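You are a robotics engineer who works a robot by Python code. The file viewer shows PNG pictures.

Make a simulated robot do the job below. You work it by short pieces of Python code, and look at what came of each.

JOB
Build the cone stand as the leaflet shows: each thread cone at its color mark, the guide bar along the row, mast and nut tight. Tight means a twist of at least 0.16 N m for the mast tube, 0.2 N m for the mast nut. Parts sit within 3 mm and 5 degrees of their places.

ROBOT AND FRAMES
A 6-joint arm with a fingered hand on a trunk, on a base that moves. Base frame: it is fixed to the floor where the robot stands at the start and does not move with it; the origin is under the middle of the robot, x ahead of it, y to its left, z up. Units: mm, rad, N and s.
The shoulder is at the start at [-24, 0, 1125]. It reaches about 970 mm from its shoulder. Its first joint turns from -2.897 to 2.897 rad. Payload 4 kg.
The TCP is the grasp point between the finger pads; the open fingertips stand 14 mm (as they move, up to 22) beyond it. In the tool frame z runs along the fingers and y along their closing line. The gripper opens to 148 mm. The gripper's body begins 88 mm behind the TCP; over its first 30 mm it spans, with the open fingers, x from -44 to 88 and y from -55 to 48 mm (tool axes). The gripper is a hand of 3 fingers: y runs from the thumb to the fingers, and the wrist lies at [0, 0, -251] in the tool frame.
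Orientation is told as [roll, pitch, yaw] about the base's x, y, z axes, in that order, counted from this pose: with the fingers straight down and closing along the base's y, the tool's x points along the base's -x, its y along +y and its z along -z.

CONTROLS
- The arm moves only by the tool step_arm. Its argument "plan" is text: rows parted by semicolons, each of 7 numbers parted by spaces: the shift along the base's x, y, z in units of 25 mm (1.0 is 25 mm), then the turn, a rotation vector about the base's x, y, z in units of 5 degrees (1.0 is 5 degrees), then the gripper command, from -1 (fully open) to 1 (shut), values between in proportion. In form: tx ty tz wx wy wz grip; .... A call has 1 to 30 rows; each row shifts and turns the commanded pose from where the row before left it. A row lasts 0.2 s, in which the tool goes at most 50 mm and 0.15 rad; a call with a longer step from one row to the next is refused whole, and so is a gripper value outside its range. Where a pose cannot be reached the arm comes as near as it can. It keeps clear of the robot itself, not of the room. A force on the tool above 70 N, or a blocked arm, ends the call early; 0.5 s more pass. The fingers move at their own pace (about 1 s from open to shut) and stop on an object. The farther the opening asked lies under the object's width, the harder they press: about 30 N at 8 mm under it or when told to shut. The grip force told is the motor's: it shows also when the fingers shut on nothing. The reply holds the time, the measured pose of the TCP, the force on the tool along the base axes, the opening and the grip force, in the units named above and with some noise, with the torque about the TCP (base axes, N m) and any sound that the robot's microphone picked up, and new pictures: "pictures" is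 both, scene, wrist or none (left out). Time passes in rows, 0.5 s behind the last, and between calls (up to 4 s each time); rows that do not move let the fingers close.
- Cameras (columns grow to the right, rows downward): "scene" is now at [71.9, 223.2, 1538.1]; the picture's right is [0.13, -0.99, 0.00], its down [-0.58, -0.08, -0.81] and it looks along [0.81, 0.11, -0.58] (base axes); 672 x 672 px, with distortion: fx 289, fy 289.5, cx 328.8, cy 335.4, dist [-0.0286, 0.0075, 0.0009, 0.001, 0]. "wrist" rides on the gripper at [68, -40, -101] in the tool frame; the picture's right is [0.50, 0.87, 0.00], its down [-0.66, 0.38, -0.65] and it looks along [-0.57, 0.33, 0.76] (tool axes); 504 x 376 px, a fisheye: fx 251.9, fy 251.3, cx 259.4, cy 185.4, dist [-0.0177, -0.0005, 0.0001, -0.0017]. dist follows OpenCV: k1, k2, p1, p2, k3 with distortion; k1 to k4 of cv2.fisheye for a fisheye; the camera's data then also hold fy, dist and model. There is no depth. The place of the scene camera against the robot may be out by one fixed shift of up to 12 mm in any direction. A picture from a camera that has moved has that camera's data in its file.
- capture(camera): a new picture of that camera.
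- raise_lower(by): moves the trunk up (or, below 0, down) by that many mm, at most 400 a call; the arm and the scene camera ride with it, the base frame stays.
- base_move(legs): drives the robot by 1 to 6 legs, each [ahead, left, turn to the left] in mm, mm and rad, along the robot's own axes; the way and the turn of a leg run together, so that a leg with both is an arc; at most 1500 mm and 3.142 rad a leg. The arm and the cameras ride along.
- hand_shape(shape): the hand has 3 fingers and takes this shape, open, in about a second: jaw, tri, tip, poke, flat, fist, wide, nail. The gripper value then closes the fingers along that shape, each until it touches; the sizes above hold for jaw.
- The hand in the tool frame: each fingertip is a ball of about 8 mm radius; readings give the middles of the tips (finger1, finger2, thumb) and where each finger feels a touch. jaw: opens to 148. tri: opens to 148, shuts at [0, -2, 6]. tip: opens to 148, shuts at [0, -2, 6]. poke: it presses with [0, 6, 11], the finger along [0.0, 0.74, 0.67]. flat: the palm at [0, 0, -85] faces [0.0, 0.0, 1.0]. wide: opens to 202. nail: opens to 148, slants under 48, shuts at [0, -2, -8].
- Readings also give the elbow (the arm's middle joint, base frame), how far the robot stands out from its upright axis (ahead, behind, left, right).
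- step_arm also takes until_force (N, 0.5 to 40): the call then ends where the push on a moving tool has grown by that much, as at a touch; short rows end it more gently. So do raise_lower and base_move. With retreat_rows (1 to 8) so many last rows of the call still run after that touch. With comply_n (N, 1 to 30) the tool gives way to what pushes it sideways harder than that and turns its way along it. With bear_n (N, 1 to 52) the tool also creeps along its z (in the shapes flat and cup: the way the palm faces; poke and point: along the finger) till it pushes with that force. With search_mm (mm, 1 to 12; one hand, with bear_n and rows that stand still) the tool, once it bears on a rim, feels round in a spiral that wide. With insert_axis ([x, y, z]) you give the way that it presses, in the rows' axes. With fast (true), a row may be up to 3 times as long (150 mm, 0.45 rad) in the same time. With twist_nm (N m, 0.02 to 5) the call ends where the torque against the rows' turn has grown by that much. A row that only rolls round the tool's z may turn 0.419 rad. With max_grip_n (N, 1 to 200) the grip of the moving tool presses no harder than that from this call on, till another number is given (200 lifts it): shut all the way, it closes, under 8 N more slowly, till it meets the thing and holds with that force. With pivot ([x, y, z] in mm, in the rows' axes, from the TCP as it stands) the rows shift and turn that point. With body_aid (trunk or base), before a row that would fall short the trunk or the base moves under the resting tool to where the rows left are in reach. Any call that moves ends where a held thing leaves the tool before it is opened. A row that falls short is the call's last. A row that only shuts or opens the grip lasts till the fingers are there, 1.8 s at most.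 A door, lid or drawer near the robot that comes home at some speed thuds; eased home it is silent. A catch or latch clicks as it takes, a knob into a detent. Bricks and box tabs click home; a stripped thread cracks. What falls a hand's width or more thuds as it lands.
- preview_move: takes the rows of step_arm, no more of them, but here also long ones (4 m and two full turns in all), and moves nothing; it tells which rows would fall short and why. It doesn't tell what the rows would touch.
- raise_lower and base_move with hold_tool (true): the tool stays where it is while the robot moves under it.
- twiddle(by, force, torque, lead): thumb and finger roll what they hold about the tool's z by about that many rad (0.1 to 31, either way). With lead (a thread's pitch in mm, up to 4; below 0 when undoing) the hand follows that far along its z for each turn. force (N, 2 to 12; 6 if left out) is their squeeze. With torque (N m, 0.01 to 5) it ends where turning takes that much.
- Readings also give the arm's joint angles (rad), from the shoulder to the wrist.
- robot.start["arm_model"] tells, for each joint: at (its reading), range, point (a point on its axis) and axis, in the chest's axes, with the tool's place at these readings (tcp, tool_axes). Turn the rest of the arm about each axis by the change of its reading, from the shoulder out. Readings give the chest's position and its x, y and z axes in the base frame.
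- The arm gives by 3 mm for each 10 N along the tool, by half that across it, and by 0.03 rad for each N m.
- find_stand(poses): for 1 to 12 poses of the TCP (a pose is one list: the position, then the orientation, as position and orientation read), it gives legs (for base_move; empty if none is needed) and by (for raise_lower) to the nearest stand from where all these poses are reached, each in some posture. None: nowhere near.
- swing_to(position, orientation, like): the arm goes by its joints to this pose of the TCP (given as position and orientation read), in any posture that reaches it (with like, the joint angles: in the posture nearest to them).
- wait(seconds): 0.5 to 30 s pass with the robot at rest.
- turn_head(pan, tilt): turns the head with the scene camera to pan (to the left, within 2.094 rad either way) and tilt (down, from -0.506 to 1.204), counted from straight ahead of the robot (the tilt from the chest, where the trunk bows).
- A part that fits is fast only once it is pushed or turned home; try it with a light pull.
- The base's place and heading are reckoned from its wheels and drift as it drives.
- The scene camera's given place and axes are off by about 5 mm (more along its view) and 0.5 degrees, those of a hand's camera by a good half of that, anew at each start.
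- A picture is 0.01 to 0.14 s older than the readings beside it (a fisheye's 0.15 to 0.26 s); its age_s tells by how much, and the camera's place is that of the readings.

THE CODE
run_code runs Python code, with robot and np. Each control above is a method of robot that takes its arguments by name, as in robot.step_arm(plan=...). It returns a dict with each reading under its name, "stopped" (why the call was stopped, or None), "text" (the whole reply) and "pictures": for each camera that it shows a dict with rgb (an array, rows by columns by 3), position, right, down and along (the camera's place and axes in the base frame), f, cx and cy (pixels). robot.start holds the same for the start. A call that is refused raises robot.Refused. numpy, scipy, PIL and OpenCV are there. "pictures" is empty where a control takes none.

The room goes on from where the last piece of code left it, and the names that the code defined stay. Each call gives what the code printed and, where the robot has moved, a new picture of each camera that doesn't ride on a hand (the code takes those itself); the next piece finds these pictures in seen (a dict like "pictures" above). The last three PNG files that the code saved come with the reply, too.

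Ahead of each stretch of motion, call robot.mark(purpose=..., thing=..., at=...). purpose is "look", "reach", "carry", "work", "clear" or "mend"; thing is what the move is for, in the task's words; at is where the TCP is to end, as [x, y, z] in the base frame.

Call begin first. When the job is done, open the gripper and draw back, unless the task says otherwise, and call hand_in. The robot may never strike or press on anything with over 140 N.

Request:
begin()

```text
The code runs in /workdir/runs/start0.
clock: 0.0
position: [328.0, -107.9, 1170.5]
orientation: [0.0, -0.001, 0.0]
force: [0.6, 0.6, 0.1]
wrist_torque: [-0.02, 0.0, 0.02]
grip_width: 147.9
finger_force: 0.1
shape: jaw
fingertips: [[70.7, 41.1, 6.4], [-71.4, 41.3, 5.6], [-0.3, -81.7, 5.4]]
joint angles: [0.34, -0.147, 0.0, 1.934, 0.047, 1.23, -1.923]
elbow: [11.4, 4.5, 1501.3]
trunk travel left (down, up): [-275.0, 42.0]
robot x, y, heading: [-3.8, 1.2, -0.0]
stands out: [410.0, 278.0, 328.0, 260.0]
chest position: [-53.9, -0.3, 1129.9]
chest axes: [[0.9912, 0.0, -0.1322], [0.0, 1.0, 0.0], [0.1322, 0.0, 0.9912]]
head pan, tilt: [0.131, 0.62]
at 0 s; pictures: scene
```

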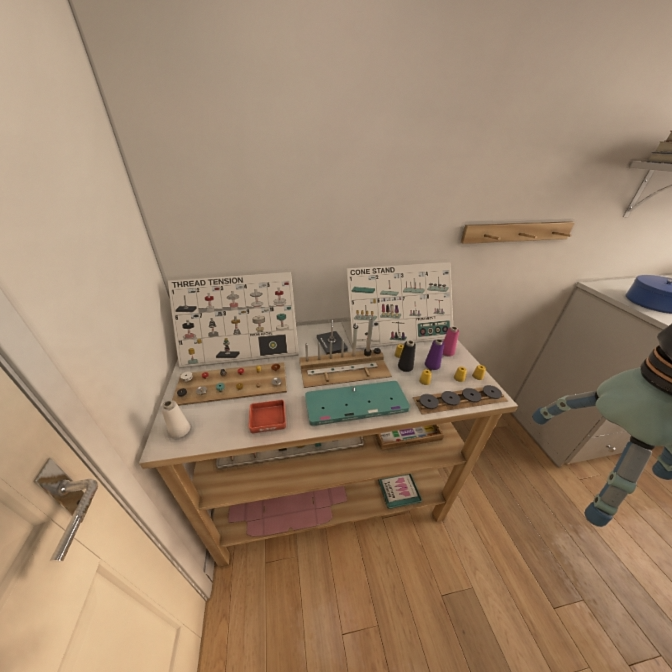

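```python
from PIL import Image
import cv2, json
print({k:(v if k not in('pictures',) else None) for k,v in robot.start.items()})
p=robot.start['pictures']['scene']
print({k:v for k,v in p.items() if k!='rgb'})
def crop(p,x0,y0,x1,y1,s,name):
    im=Image.fromarray(p['rgb']).crop((x0,y0,x1,y1)).resize((int((x1-x0)*s),int((y1-y0)*s)),Image.BICUBIC); im.save(name)
crop(p,280,250,530,450,5,'a.png')
crop(p,340,255,465,355,9,'b.png')
```

```text
{'stopped': None, 'text': 'clock: 0.0\nposition: [328.0, -107.9, 1170.5]\norientation: [0.0, -0.001, 0.0]\nforce: [0.6, 0.6, 0.1]\nwrist_torque: [-0.02, 0.0, 0.02]\ngrip_width: 147.9\nfinger_force: 0.1\nshape: jaw\nfingertips: [[70.7, 41.1, 6.4], [-71.4, 41.3, 5.6], [-0.3, -81.7, 5.4]]\njoint angles: [0.34, -0.147, 0.0, 1.934, 0.047, 1.23, -1.923]\nelbow: [11.4, 4.5, 1501.3]\ntrunk travel left (down, up): [-275.0, 42.0]\nrobot x, y, heading: [-3.8, 1.2, -0.0]\nstands out: [410.0, 278.0, 328.0, 260.0]\nchest position: [-53.9, -0.3, 1129.9]\nchest axes: [[0.9912, 0.0, -0.1322], [0.0, 1.0, 0.0], [0.1322, 0.0, 0.9912]]\nhead pan, tilt: [0.131, 0.62]', 'clock': 0.0, 'position': [328.0, -107.9, 1170.5], 'orientation': [0.0, -0.001, 0.0], 'force': [0.6, 0.6, 0.1], 'wrist_torque': [-0.02, 0.0, 0.02], 'grip_width': 147.9, 'finger_force': 0.1, 'shape': 'jaw', 'fingertips': [[70.7, 41.1, 6.4], [-71.4, 41.3, 5.6], [-0.3, -81.7, 5.4]], 'joint angles': [0.34, -0.147, 0.0, 1.934, 0.047, 1.23, -1.923], 'elbow': [11.4, 4.5, 1501.3], 'trunk travel left (down, up)': [-275.0, 42.0], 'robot x, y, heading': [-3.8, 1.2, -0.0], 'stands out': [410.0, 278.0, 328.0, 260.0], 'chest position': [-53.9, -0.3, 1129.9], 'chest axes': [[0.9912, 0.0, -0.1322], [0.0, 1.0, 0.0], [0.1322, 0.0, 0.9912]], 'head pan, tilt': [0.131, 0.62], 'pictures': None, 'arm_model': {'at':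 [0.33999, -0.14626, 0.0, 1.9333, 0.04677, 1.22976, -1.92353], 'range': [[-2.86234, 2.86234], [-1.46608, 2.05949], [0.0, 0.0], [0.03491, 2.56563], [-2.86234, 2.86234], [-2.00713, 2.00713], [-3.00197, 3.00197]], 'point': [[30.0, 0.0, -167.5], [30.0, 0.0, 0.0], [14.6, 5.5, 111.1], [14.0, 5.7, 375.9], [123.5, -33.1, 389.4], [339.9, -109.6, 338.9], [349.2, -109.6, 269.6]], 'axis': [[0.0, 0.0, -1.0], [0.3334, 0.9428, 0.0], [0.0, 0.0, 0.0], [0.3334, 0.9428, 0.0], [0.9208, -0.3257, -0.2145], [0.3425, 0.9384, 0.0457], [0.1324, -0.0001, -0.9912]], 'slides': [False, False, False, False, False, False, False], 'tcp': [373.1, -109.6, 90.5], 'tool_axes': [[-0.9912, 0.0, -0.1324], [0.0, 1.0, -0.0001], [0.1324, -0.0001, -0.9912]]}}
{'position': array([  71.9,  223.2, 1538.1]), 'right': array([ 0.1311, -0.9914,  0.    ]), 'down': array([-0.5751, -0.0761, -0.8146]), 'along': array([ 0.8075,  0.1068, -0.5801]), 'f': 289.0, 'cx': 328.8, 'cy': 335.4, 'fy': 289.5, 'dist': array([-0.0286,  0.0075,  0.0009,  0.001 ,  0.    ]), 'model': 'radial', 'age_s': 0.104}
at 0 s; pictures: a.png, b.png
```

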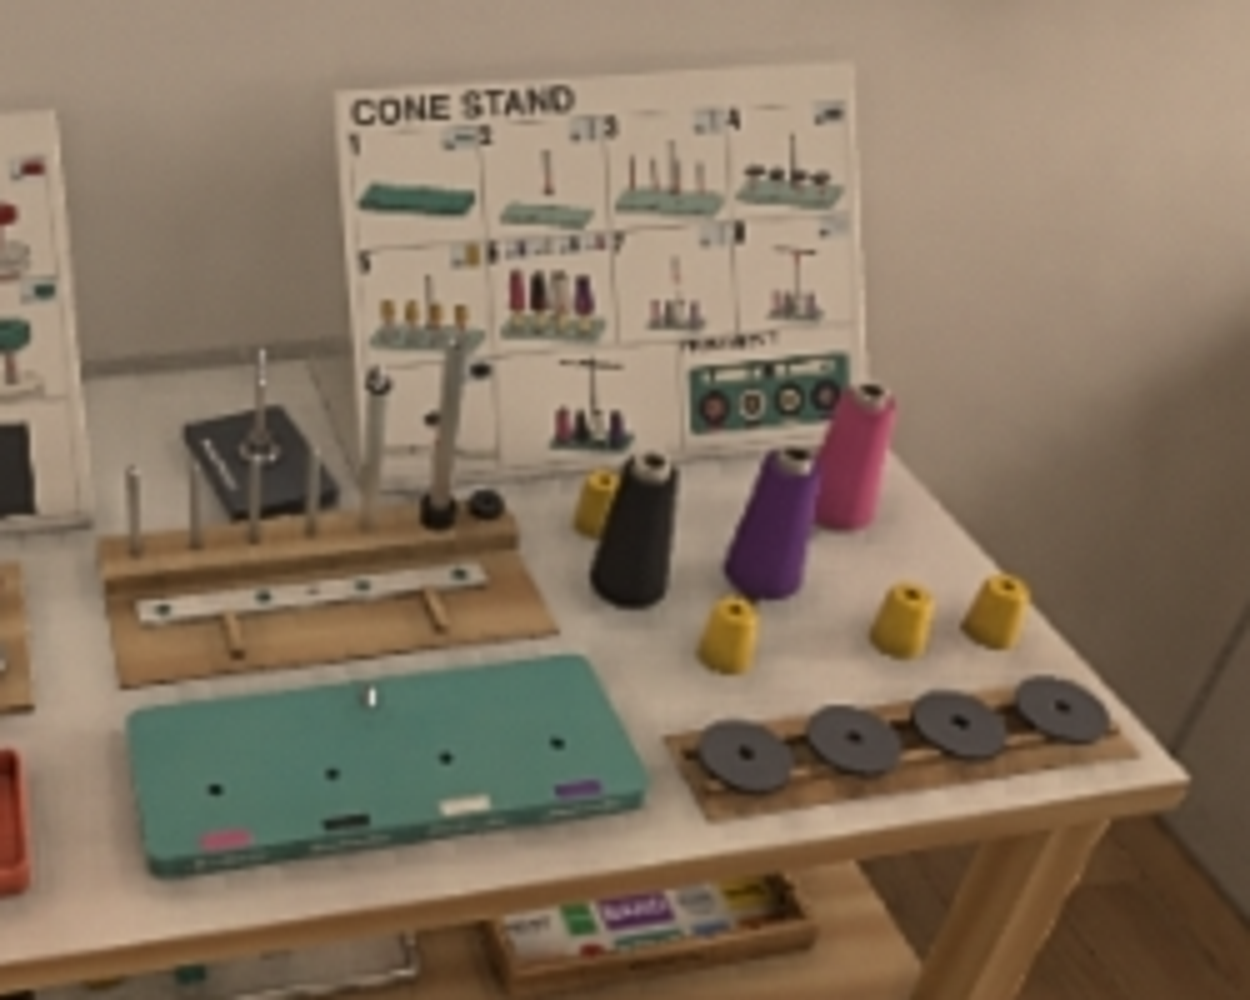

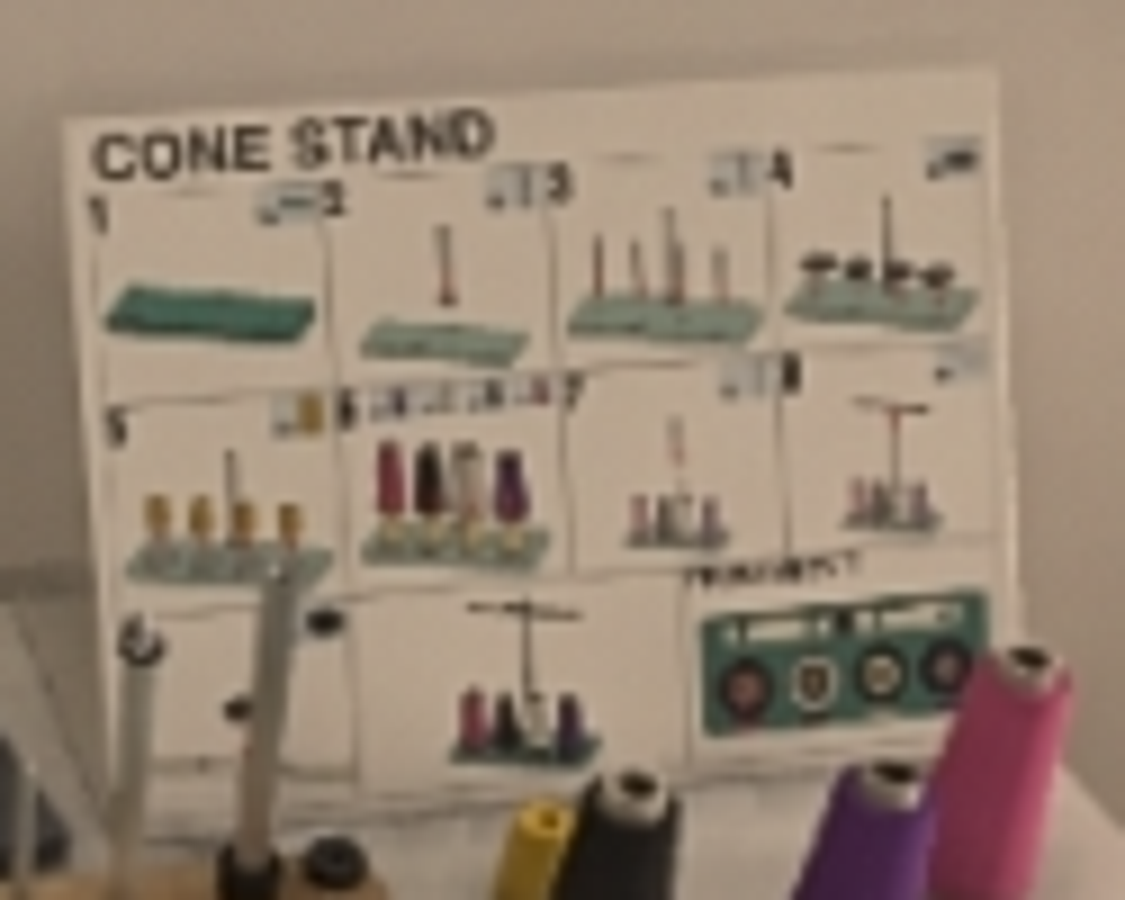

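```python
def K(p): return np.array([[p['f'],0,p['cx']],[0,p.get('fy',p['f']),p['cy']],[0,0,1.]])
def Rm(p):
    R=np.stack([p['right'],p['down'],p['along']],1).astype(float)
    U,_,Vt=np.linalg.svd(R); return U@Vt
def ray(p,u,v):
    pt=np.array([[[u,v]]],float)
    if p['model']=='radial' : n=cv2.undistortPoints(pt,K(p),np.array(p['dist'],float))[0,0]
    else: n=cv2.fisheye.undistortPoints(pt,K(p),np.array(p['dist'],float)[:4])[0,0]
    d=Rm(p)@np.array([n[0],n[1],1]); return d/np.linalg.norm(d)
def onz(p,u,v,z):
    d=ray(p,u,v); o=np.array(p['position'],float); return o+d*(z-o[2])/d[2]
def proj(p,X):
    X=np.atleast_2d(np.array(X,float)); c=(X-p['position'])@Rm(p)
    if p['model']=='radial': q,_=cv2.projectPoints(c.reshape(-1,1,3),np.zeros(3),np.zeros(3),K(p),np.array(p['dist'],float))
    else:
        r=np.hypot(c[:,0],c[:,1]); th=np.arctan2(r,c[:,2]); k=p['dist']
        td=th*(1+k[0]*th**2+k[1]*th**4+k[2]*th**6+k[3]*th**8); r=np.maximum(r,1e-9)
        q=np.stack([p['f']*td*c[:,0]/r+p['cx'],p['fy']*td*c[:,1]/r+p['cy']],1)
    return q.reshape(-1,2)
print('legs',onz(p,224,566,0),onz(p,441,521,0))
for z in (700,750,800,850,900):
    print(z,[onz(p,u,v,z).round() for u,v in [(140,463),(517,405),(300,327),(358,402)]])
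crop(p,120,250,540,580,3,'a.png')
w=robot.capture(camera='wrist')
print(w.keys())
pw=w['pictures']['wrist']; print({k:v for k,v in pw.items() if k!='rgb'})
Image.fromarray(pw['rgb']).resize((1008,752),Image.BICUBIC).save('b.png')
```

```text
legs [435.83452738 734.1082827    0.        ] [ 746.55715269 -236.90737209    0.        ]
700 [array([483., 872., 700.]), array([ 885., -384.,  700.]), array([1294.,  536.,  700.]), array([823., 211., 700.])]
750 [array([458., 834., 750.]), array([ 836., -348.,  750.]), array([1221.,  518.,  750.]), array([779., 212., 750.])]
800 [array([434., 795., 800.]), array([ 788., -312.,  800.]), array([1148.,  499.,  800.]), array([734., 213., 800.])]
850 [array([409., 756., 850.]), array([ 739., -276.,  850.]), array([1075.,  480.,  850.]), array([689., 213., 850.])]
900 [array([385., 717., 900.]), array([ 691., -239.,  900.]), array([1002.,  462.,  900.]), array([644., 214., 900.])]
dict_keys(['stopped', 'text', 'taken', 'pictures'])
{'position': array([ 260.4, -150.8, 1272.5]), 'right': array([-5.011e-01,  8.654e-01, -4.000e-04]), 'down': array([0.6552, 0.3797, 0.6532]), 'along': array([ 0.5654,  0.3269, -0.7572]), 'f': 251.9, 'cx': 259.4, 'cy': 185.4, 'fy': 251.3, 'dist': array([-0.0177, -0.0005,  0.0001, -0.0017]), 'model': 'fisheye', 'age_s': 0.194}
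at 0 s; pictures: a.png, b.png
```

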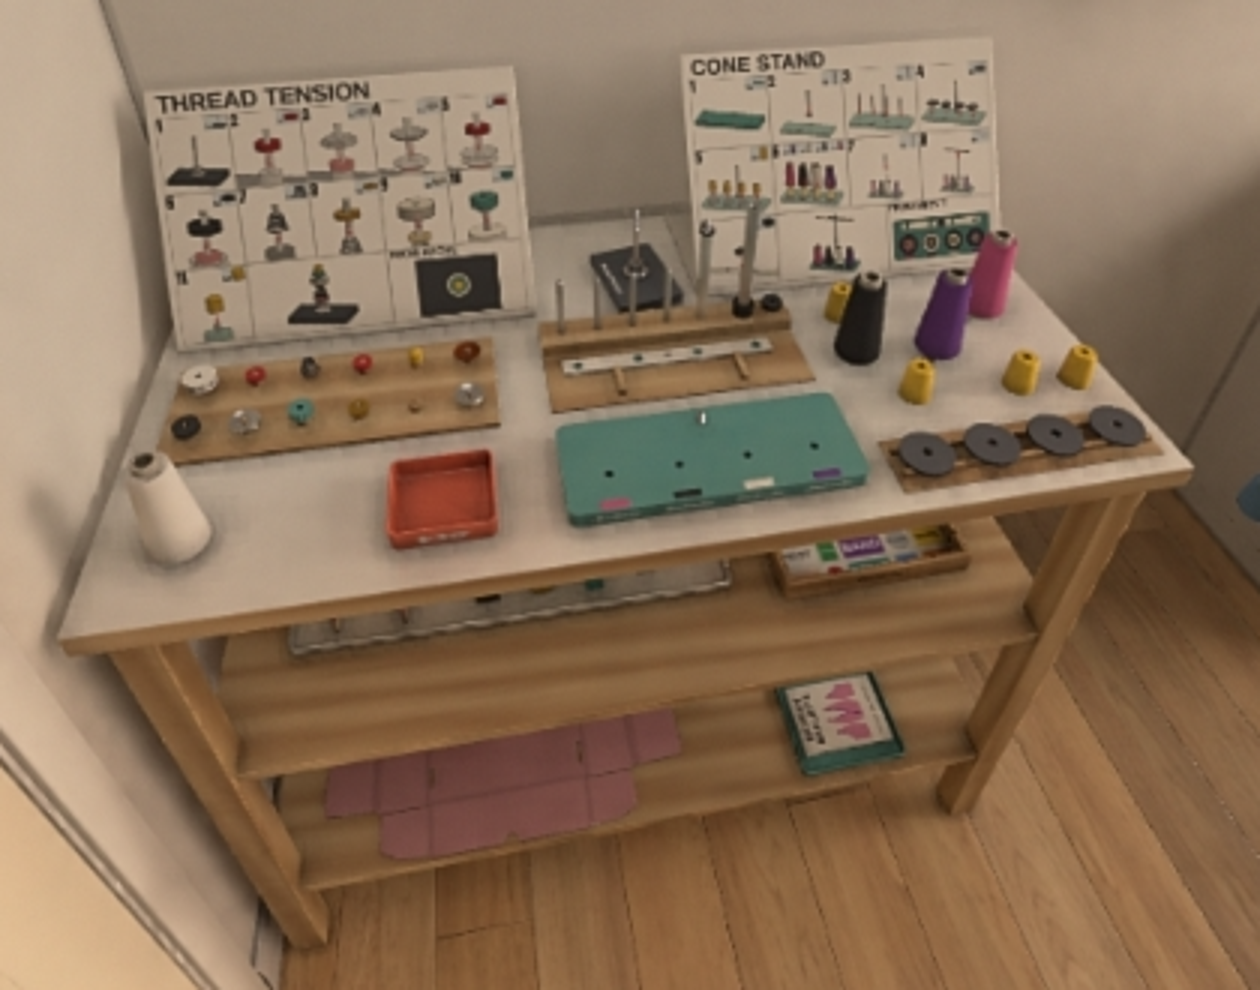

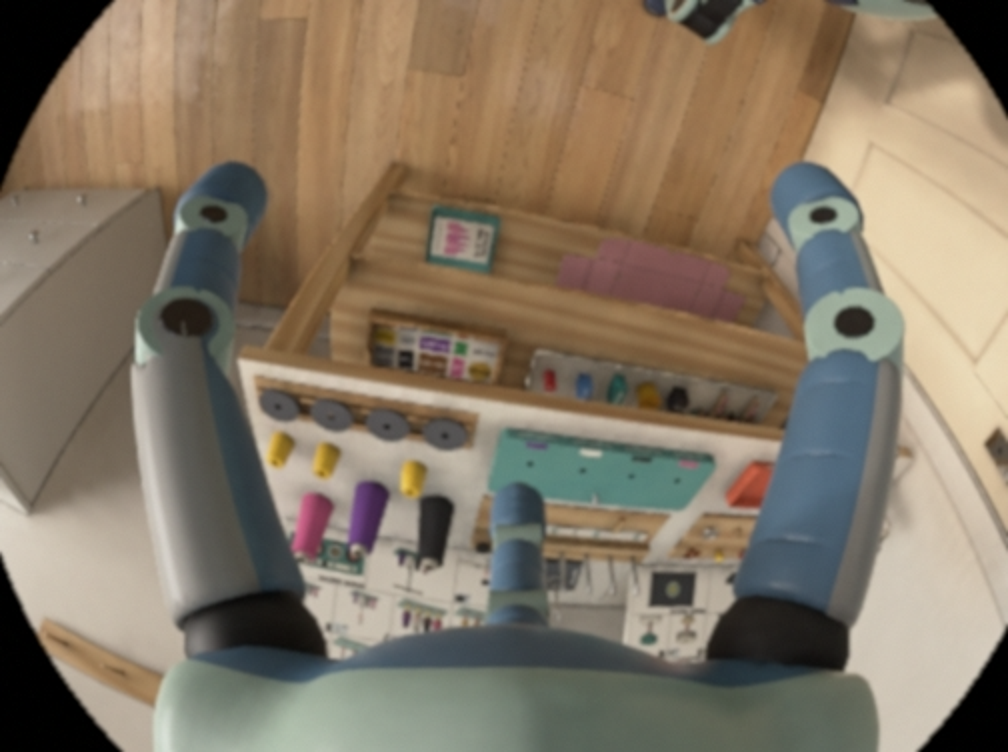

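```python
def tri(obs):
    A=np.zeros((3,3)); b=np.zeros(3); L=[]
    for p_,u,v in obs:
        d=ray(p_,u,v); o=np.array(p_['position'],float); M=np.eye(3)-np.outer(d,d); A+=M; b+=M@o; L.append((M,o))
    X=np.linalg.solve(A,b); return X,[round(float(np.linalg.norm(M@(X-o))),1) for M,o in L]
p0=p; pw0=pw
def S(u,v): return (280+u/5-0.5,250+v/5-0.5)
def W(u,v): return (u/2-.5,v/2-.5)
for n,a,b in [('corner',(1188,778),(241,349)),('h4',(558,743),(530,464)),('h3',(446,758),(583,470)),('h2',(333,774),(633,476)),('d1',(745,752),(445,434)),('d4',(1062,707),(280,405)),('purple',(578,789),(538,445)),('pinkmark',(225,840),(689,464))]:
    X,e=tri([(p0,*S(*a)),(pw0,*W(*b))]); print(n,X.round(1),e)
```

```text
corner [ 745.  -283.3  830.9] [9.0, 9.0]
h4 [696.3 114.5 868.1] [3.8, 3.8]
h3 [674.2 182.2 868.2] [4.6, 4.6]
h2 [650.5 248.7 870.7] [4.7, 4.7]
d1 [ 7.102e+02 -6.000e-01  8.593e+02] [5.1, 5.1]
d4 [ 775.1 -207.4  859.6] [4.7, 4.7]
purple [660.5 104.3 867.8] [4.6, 4.6]
pinkmark [596.3 305.5 868. ] [4.6, 4.6]
at 0 s; pictures: none, as the robot has not moved
```

```python
th=0.309
def TA(X): return np.array([X[0]*np.cos(th)+X[1]*np.sin(th),-X[0]*np.sin(th)+X[1]*np.cos(th),X[2]])
P={}
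for n,uv,z in [('h1',(216,790),865),('h4',(558,743),865),('stud',(371,706),865),('d1',(745,752),862),('d4',(1062,707),862),('y1',(727,655),850),('y2',(900,640),850),('y3',(992,630),850),('y4',(595,522),850),('black',(630,580),850),('purple',(765,572),850),('pink',(845,505),850),('pin1',(136,555),880),('pin4',(312,533),880),('rod',(368,527),880),('tube',(437,520),880),('nut',(486,510),880),('bar',(313,591),870),('cornerR',(1188,778),850)]:
    P[n]=onz(p0,*S(*uv),z); print(n,P[n].round(),TA(P[n]).round())
P['white']=onz(p0,120+178/3,250+535/3,850); print(P['white'],TA(P['white']))
print('wheel',onz(pw0,355,20,30),onz(pw0,450,10,100),onz(pw0,450,10,200))
print('wall',TA(onz(p0,208,600,0)),TA(onz(p0,200,670,0)), 'handle',TA(onz(p0,92,485,1050)),TA(onz(p0,57,557,1050)))
poses=[[*P[n][:2],z,0,0,th] for n,z in [('h1',900),('d4',870),('pink',960),('white',960),('tube',1100),('pin1',950),('y4',890),('stud',1260)]]
print(robot.find_stand(poses=[[float(x) for x in q] for q in poses]))
```

```text
h1 [640. 317. 865.] [706. 107. 865.]
h4 [704. 113. 865.] [ 705. -106.  865.]
stud [720. 229. 865.] [756.  -1. 865.]
d1 [715.  -1. 862.] [ 680. -219.  862.]
d4 [ 779. -209.  862.] [ 679. -436.  862.]
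y1 [813.  -6. 850.] [ 772. -253.  850.]
y2 [ 843. -126.  850.] [ 765. -376.  850.]
y3 [ 861. -192.  850.] [ 762. -445.  850.]
y4 [945.  74. 850.] [ 923. -217.  850.]
black [882.  53. 850.] [ 856. -218.  850.]
purple [903. -45. 850.] [ 847. -318.  850.]
pink [ 991. -119.  850.] [ 908. -414.  850.]
pin1 [828. 401. 880.] [911. 130. 880.]
pin4 [868. 281. 880.] [913.   4. 880.]
rod [880. 242. 880.] [912. -37. 880.]
tube [895. 193. 880.] [911. -88. 880.]
nut [911. 158. 880.] [ 916. -126.  880.]
bar [818. 276. 870.] [863.  14. 870.]
cornerR [ 739. -276.  850.] [ 620. -487.  850.]
[522.45822415 712.80727524 850.        ] [714.48271383 520.1646463  850.        ]
wheel [ 46.42299114 255.90618335  30.        ] [-397.69180411  606.7016572   100.        ] [-341.56457135  542.09597215  200.        ]
wall [532.24775039 618.95966142   0.        ] [ 3.41966691e+02  6.18088173e+02 -2.27373675e-13] handle [ 450.02416746  546.32337138 1050.        ] [ 346.22496192  546.698927   1050.        ]
{'stopped': None, 'text': 'legs: [[450.0, 75.0, 0.0]]\nby: 0.0', 'legs': [[450.0, 75.0, 0.0]], 'by': 0.0, 'pictures': {}}
at 0 s; pictures: scene
```

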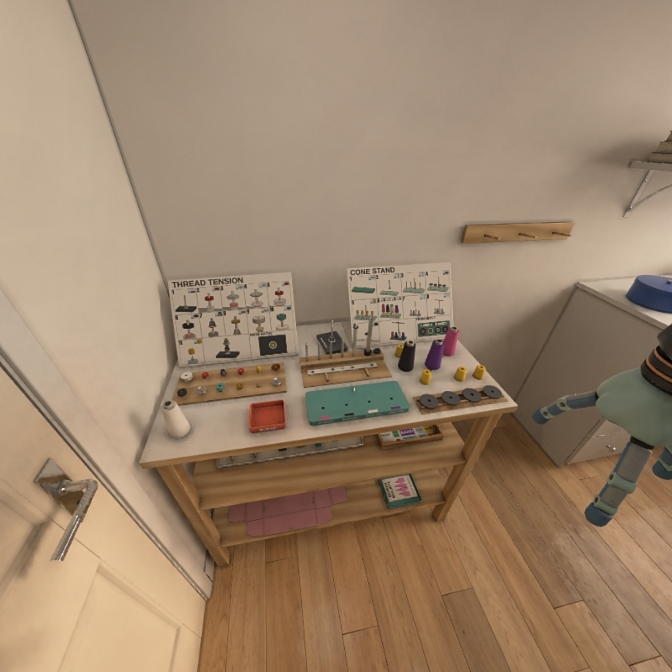

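```python
crop(pw0,300,0,504,70,6,'a.png')
for uv in [(357,20),(330,5),(345,10),(380,2),(415,1),(450,10),(466,10)]:
    print(uv,[onz(pw0,*uv,z).round() for z in (0,60,150,300)])
crop(p0,280,250,530,450,5,'b.png')
```

```text
(357, 20) [array([ 34., 274.,   0.]), array([ 45., 254.,  60.]), array([ 61., 224., 150.]), array([ 88., 174., 300.])]
(330, 5) [array([ 57., 119.,   0.]), array([ 66., 107.,  60.]), array([ 81.,  88., 150.]), array([105.,  56., 300.])]
(345, 10) [array([ 31., 194.,   0.]), array([ 42., 178.,  60.]), array([ 58., 153., 150.]), array([ 85., 113., 300.])]
(380, 2) [array([-134.,  313.,    0.]), array([-115.,  291.,   60.]), array([-87., 258., 150.]), array([-41., 203., 300.])]
(415, 1) [array([-297.,  463.,    0.]), array([-271.,  434.,   60.]), array([-231.,  391.,  150.]), array([-165.,  318.,  300.])]
(450, 10) [array([-454.,  671.,    0.]), array([-420.,  633.,   60.]), array([-370.,  574.,  150.]), array([-285.,  477.,  300.])]
(466, 10) [array([-567.,  763.,    0.]), array([-528.,  720.,   60.]), array([-469.,  655.,  150.]), array([-372.,  548.,  300.])]
at 0 s; pictures: a.png, b.png
```

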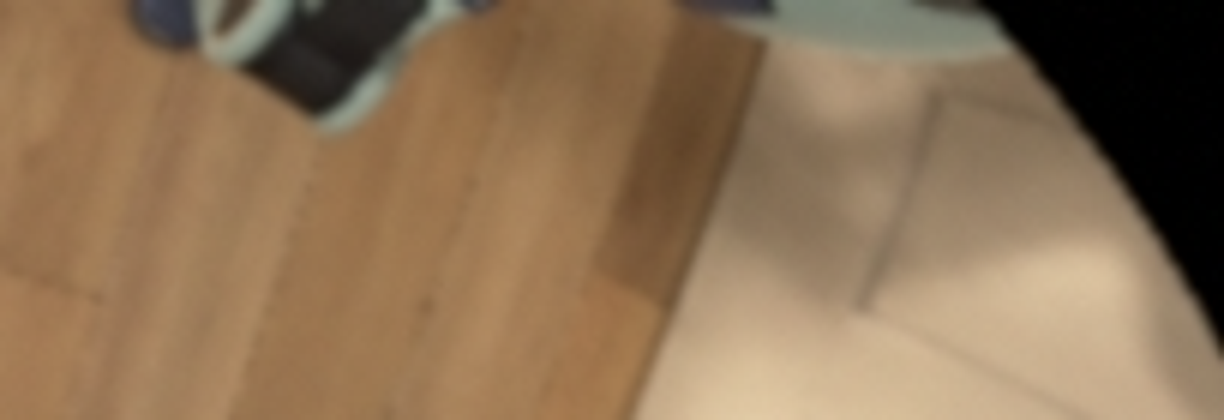

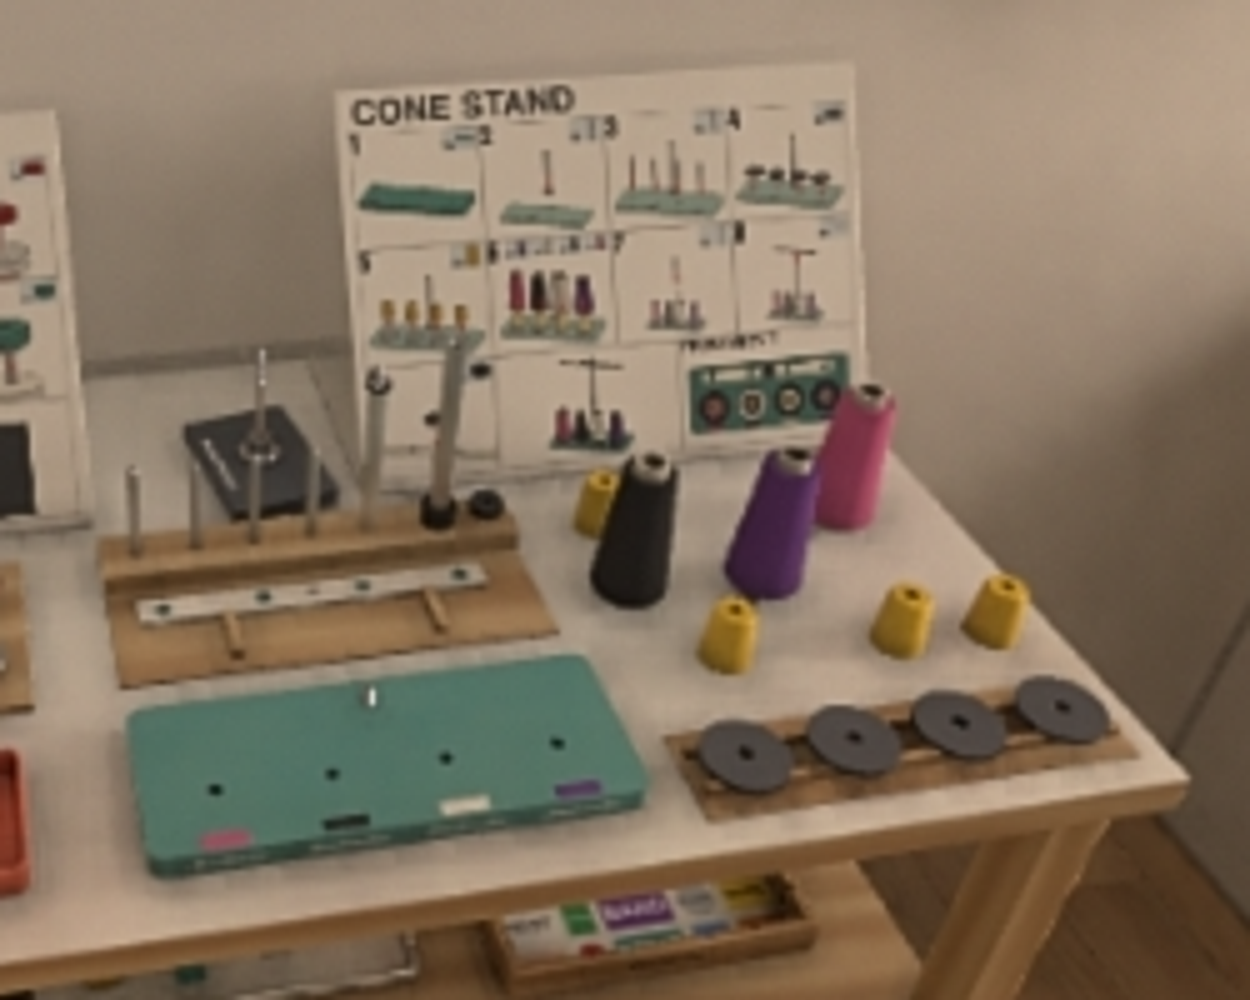

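```python
from PIL import ImageDraw
def overlay(p,pts,s=2,name='a.png',box=None,labels=None,r=2,col=(255,0,0)):
    H,Wd=p['rgb'].shape[:2]
    box=box or (0,0,Wd,H)
    im=Image.fromarray(p['rgb']).crop(box).resize((int((box[2]-box[0])*s),int((box[3]-box[1])*s)),Image.BICUBIC); d=ImageDraw.Draw(im)
    if len(pts):
        q=proj(p,pts)
        for i,(u,v) in enumerate(q):
            x=(u+.5-box[0])*s; y=(v+.5-box[1])*s
            d.ellipse((x-r,y-r,x+r,y+r),fill=col)
            if labels: d.text((x+4,y),labels[i],fill=(0,0,255))
    im.save(name)
pts=[(x,y,0) for x in range(0,501,100) for y in range(-400,401,100)]
overlay(pw0,pts,3,'a.png',(100,0,504,150),[f'{a},{b}' for a,b,c in pts])
```

```text
at 0 s; pictures: a.png
```

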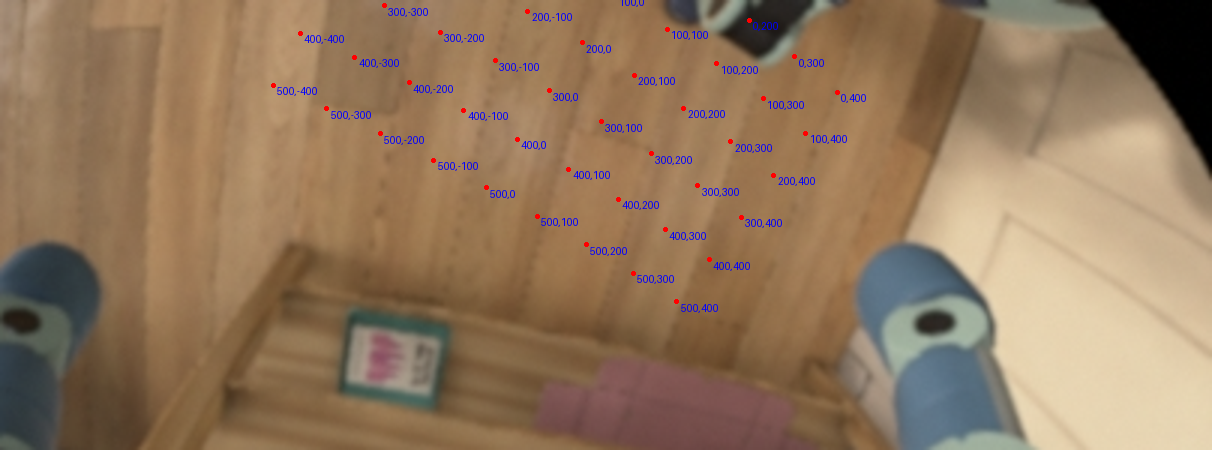

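```python
a_,b_=355,-50
tgt=np.array([a_*np.cos(th)-b_*np.sin(th),a_*np.sin(th)+b_*np.cos(th)])-np.array([-3.8,1.2])
V=np.array([[np.sin(th)/th,-(1-np.cos(th))/th],[(1-np.cos(th))/th,np.sin(th)/th]])
leg=np.linalg.solve(V,tgt); print(leg)
robot.mark(purpose='reach',thing='mast tube (drive up to the table)',at=[699,57,1170])
r=robot.base_move(legs=[[float(leg[0]),float(leg[1]),th]])
print(r['text']); p1=r['pictures']['scene']
robot.mark(purpose='look',thing='leaflet and parts on the table',at=[float(x) for x in r['position']])
r=robot.turn_head(pan=-0.35,tilt=0.85)
print(r['text']); p2=r['pictures']['scene']
Image.fromarray(p1['rgb']).save('a.png')
```

```text
[363.48016463   3.46843537]
clock: 2.6
position: [695.2, 51.8, 1169.0]
orientation: [0.0, 0.001, 0.31]
force: [0.7, 0.4, 0.8]
wrist_torque: [0.02, 0.03, 0.0]
grip_width: 147.9
finger_force: 0.0
shape: jaw
fingertips: [[70.7, 41.1, 6.4], [-71.4, 41.3, 5.6], [-0.3, -81.7, 5.4]]
joint angles: [0.34, -0.147, 0.0, 1.934, 0.047, 1.23, -1.923]
elbow: [354.8, 64.9, 1499.3]
trunk travel left (down, up): [-275.0, 42.0]
robot x, y, heading: [348.7, 57.3, 0.306]
stands out: [411.0, 278.0, 328.0, 260.0]
chest position: [299.0, 39.5, 1129.7]
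chest axes: [[0.9435, 0.3037, -0.1326], [-0.3064, 0.9519, 0.0001], [0.1263, 0.0406, 0.9912]]
head pan, tilt: [0.131, 0.62]
clock: 4.0
position: [695.0, 51.9, 1169.1]
orientation: [0.0, 0.001, 0.31]
force: [-0.4, 0.5, 0.5]
wrist_torque: [-0.01, 0.0, -0.02]
grip_width: 147.9
finger_force: 0.2
shape: jaw
fingertips: [[70.7, 41.1, 6.4], [-71.4, 41.3, 5.6], [-0.3, -81.7, 5.4]]
joint angles: [0.34, -0.147, 0.0, 1.934, 0.047, 1.23, -1.923]
elbow: [358.0, 65.2, 1496.3]
trunk travel left (down, up): [-275.0, 42.0]
robot x, y, heading: [349.0, 57.4, 0.306]
stands out: [410.0, 278.0, 355.0, 260.0]
chest position: [298.9, 39.5, 1129.6]
chest axes: [[0.9435, 0.3038, -0.1322], [-0.3065, 0.9519, 0.0], [0.1259, 0.0405, 0.9912]]
head pan, tilt: [-0.351, 0.848]
at 4 s; pictures: scene, a.png
```

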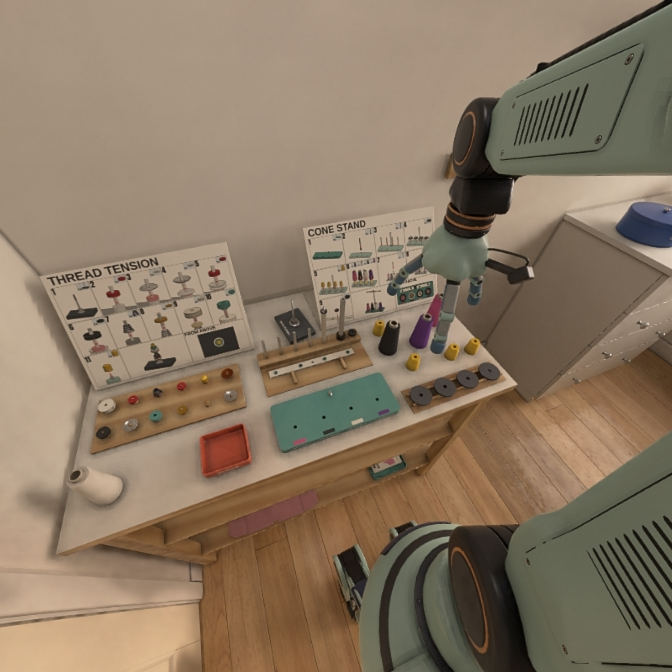

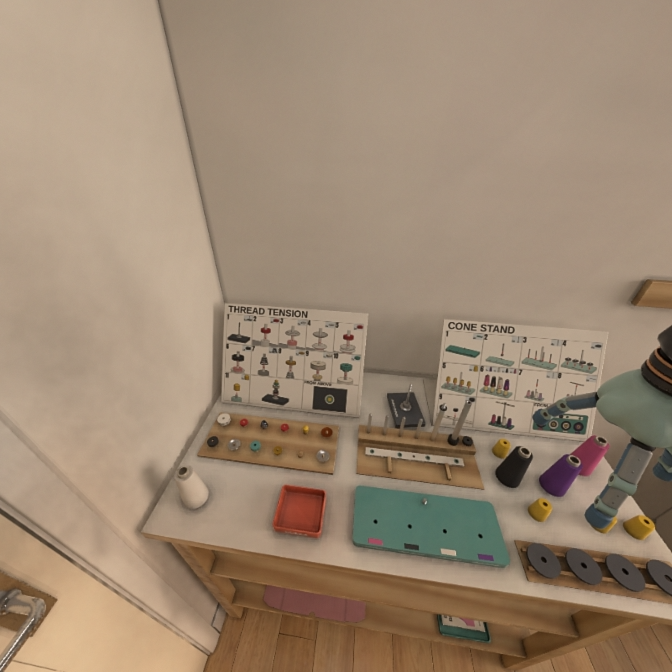

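```python
def cap(cam,n=4):
    ps=[robot.capture(camera=cam)['pictures'][cam] for _ in range(n)]
    q=dict(ps[-1]); q['rgb']=np.clip(np.mean([x['rgb'].astype(float) for x in ps],0)+.5,0,255).astype(np.uint8)
    for k in ('position','right','down','along'): q[k]=np.mean([x[k] for x in ps],0)
    q['spread']=np.std([x['position'] for x in ps],0)
    return q
p2=cap('scene',6); w2=cap('wrist',6); print(p2['spread'],w2['spread'],p2['position'],w2['position'])
def crop(p,x0,y0,x1,y1,s,name,gain=1.0):
    a=np.clip(p['rgb'].astype(float)*gain,0,255).astype(np.uint8)
    Image.fromarray(a).crop((x0,y0,x1,y1)).resize((int((x1-x0)*s),int((y1-y0)*s)),Image.LANCZOS).save(name)
crop(p1,435,312,615,445,7,'a.png',1.2)
crop(p2,245,280,415,460,7,'b.png',1.2)
crop(w2,0,0,504,376,2.5,'c.png',1.1)
```

```text
[0. 0. 0.] [1.13686838e-13 0.00000000e+00 0.00000000e+00] [ 347.2  244.4 1516.3] [ 643.3   -6.8 1272. ]
at 4 s; pictures: a.png, b.png, c.png
```

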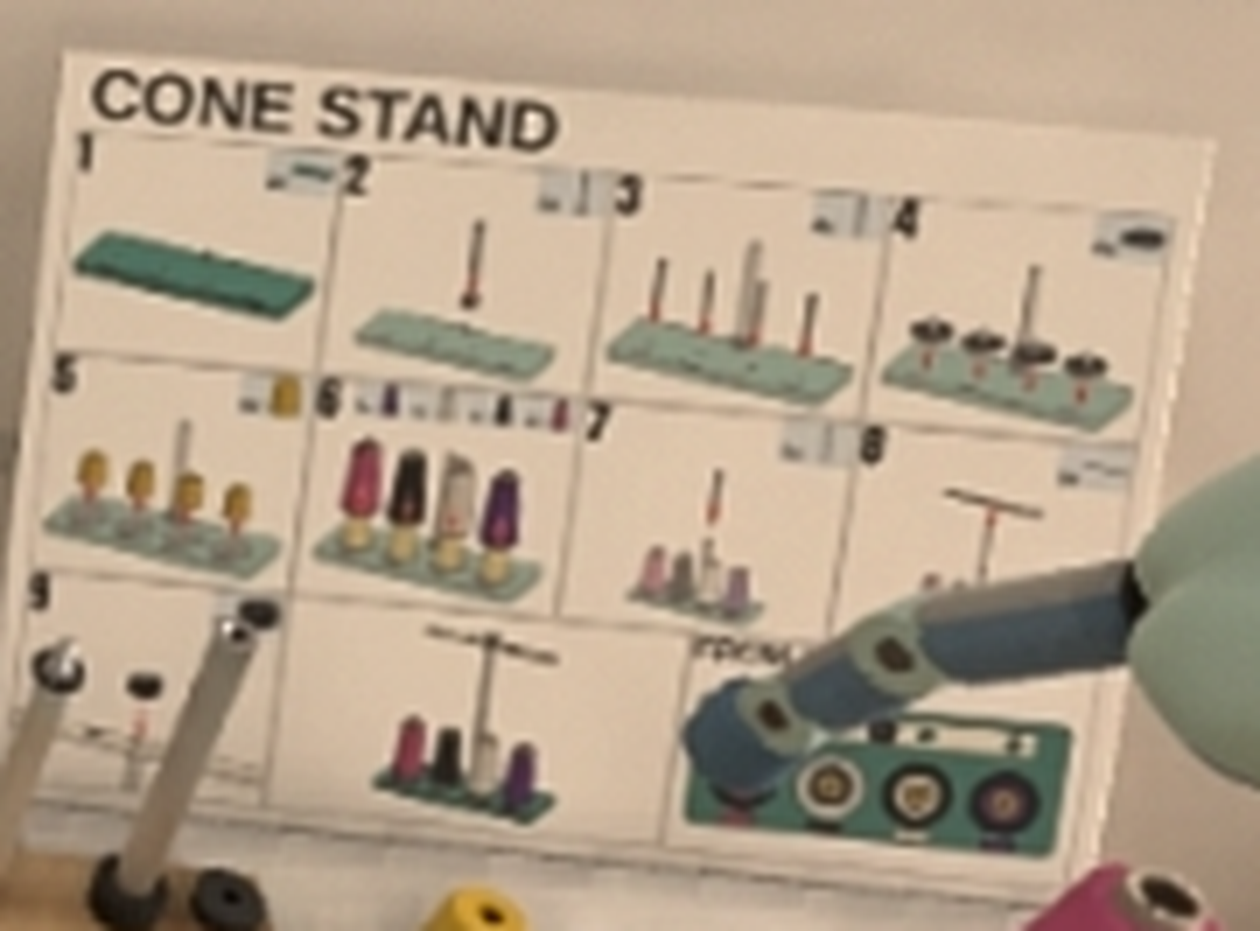

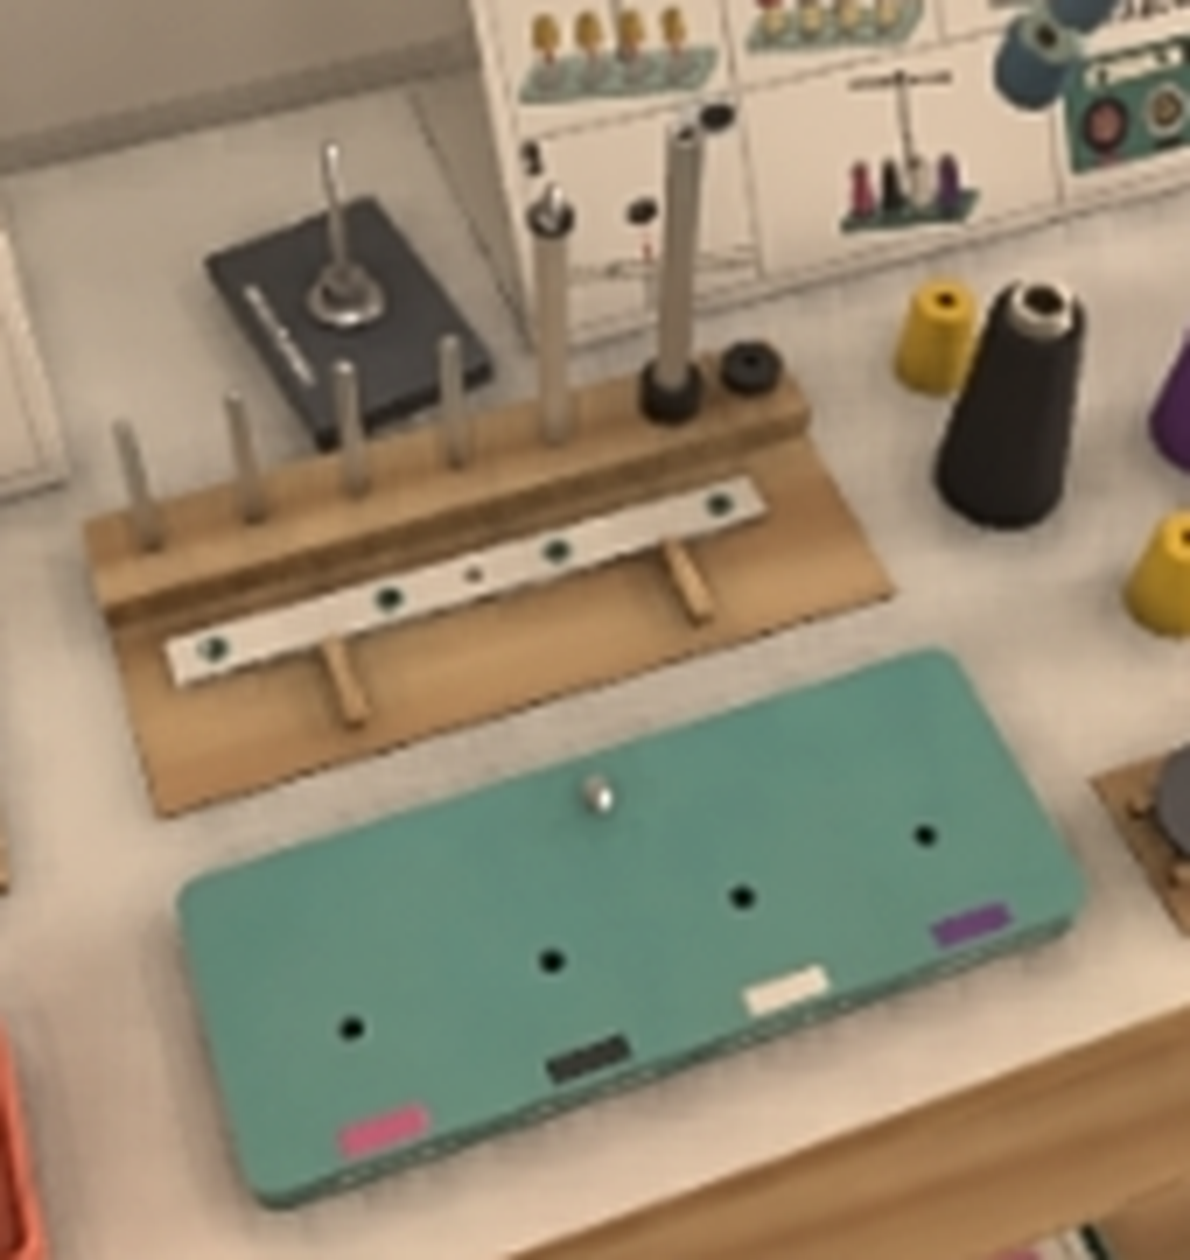

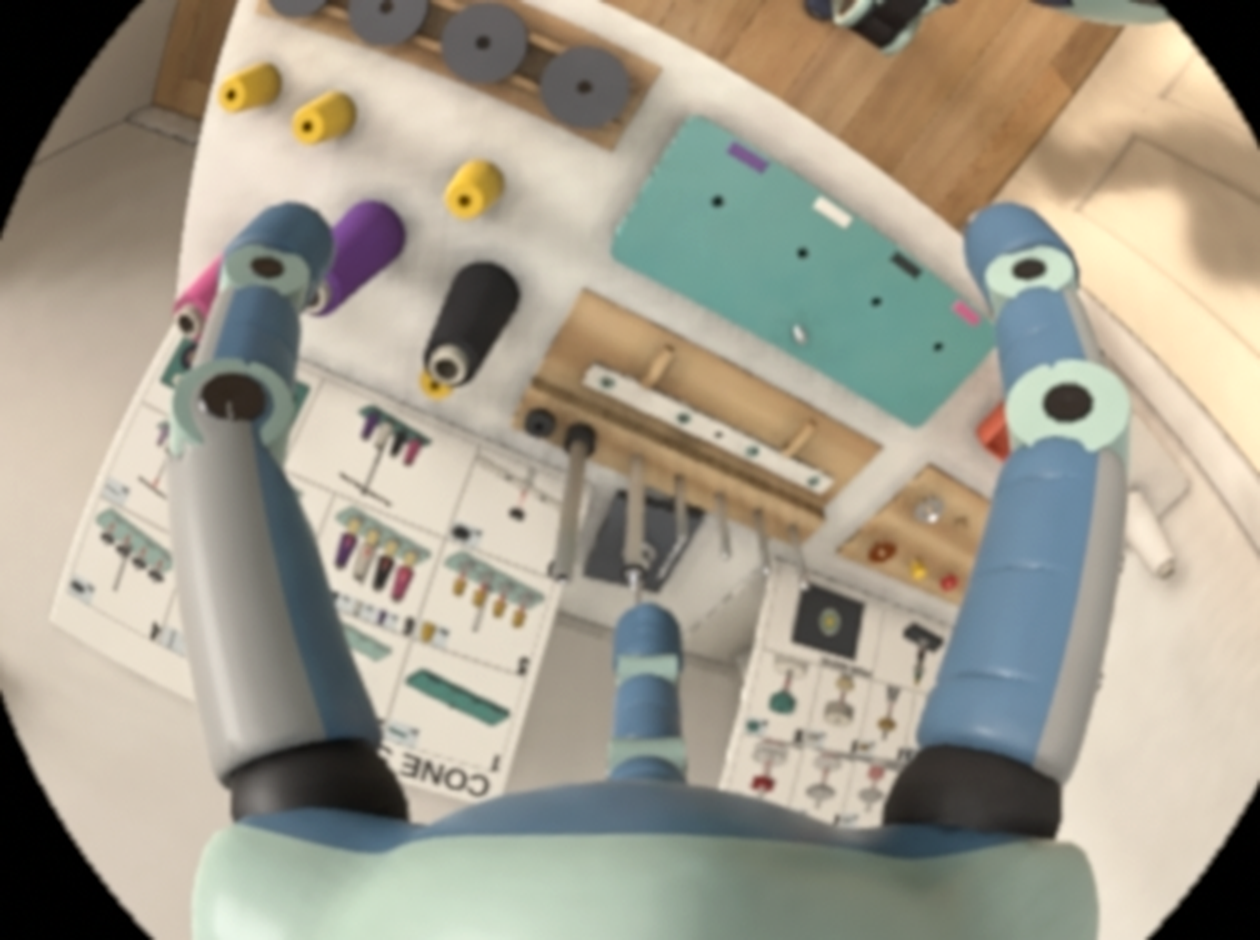

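```python
def gridcrop(p,x0,y0,x1,y1,s,name,gain=1.15,step=10,pts=None,labels=None):
    a=np.clip(p['rgb'].astype(float)*gain,0,255).astype(np.uint8)
    im=Image.fromarray(a).crop((x0,y0,x1,y1)).resize((int((x1-x0)*s),int((y1-y0)*s)),Image.LANCZOS); d=ImageDraw.Draw(im)
    for u in range((x0//step+1)*step,x1,step):
        x=(u+.5-x0)*s; d.line((x,0,x,6),fill=(255,0,0)); d.text((x-8,7),str(u),fill=(255,0,0))
    for v in range((y0//step+1)*step,y1,step):
        y=(v+.5-y0)*s; d.line((0,y,6,y),fill=(255,0,0)); d.text((8,y-5),str(v),fill=(255,0,0))
    if pts is not None and len(pts):
        for i,(u,v) in enumerate(proj(p,pts)):
            x=(u+.5-x0)*s; y=(v+.5-y0)*s
            d.ellipse((x-1.5,y-1.5,x+1.5,y+1.5),fill=(255,0,0))
            if labels: d.text((x+4,y),labels[i],fill=(0,0,255))
    im.save(name)
gridcrop(w2,200,130,350,250,8,'a.png')
gridcrop(p1,350,385,500,515,8,'b.png')
gridcrop(p2,365,285,515,415,8,'c.png')
```

```text
at 4 s; pictures: a.png, b.png, c.png
```

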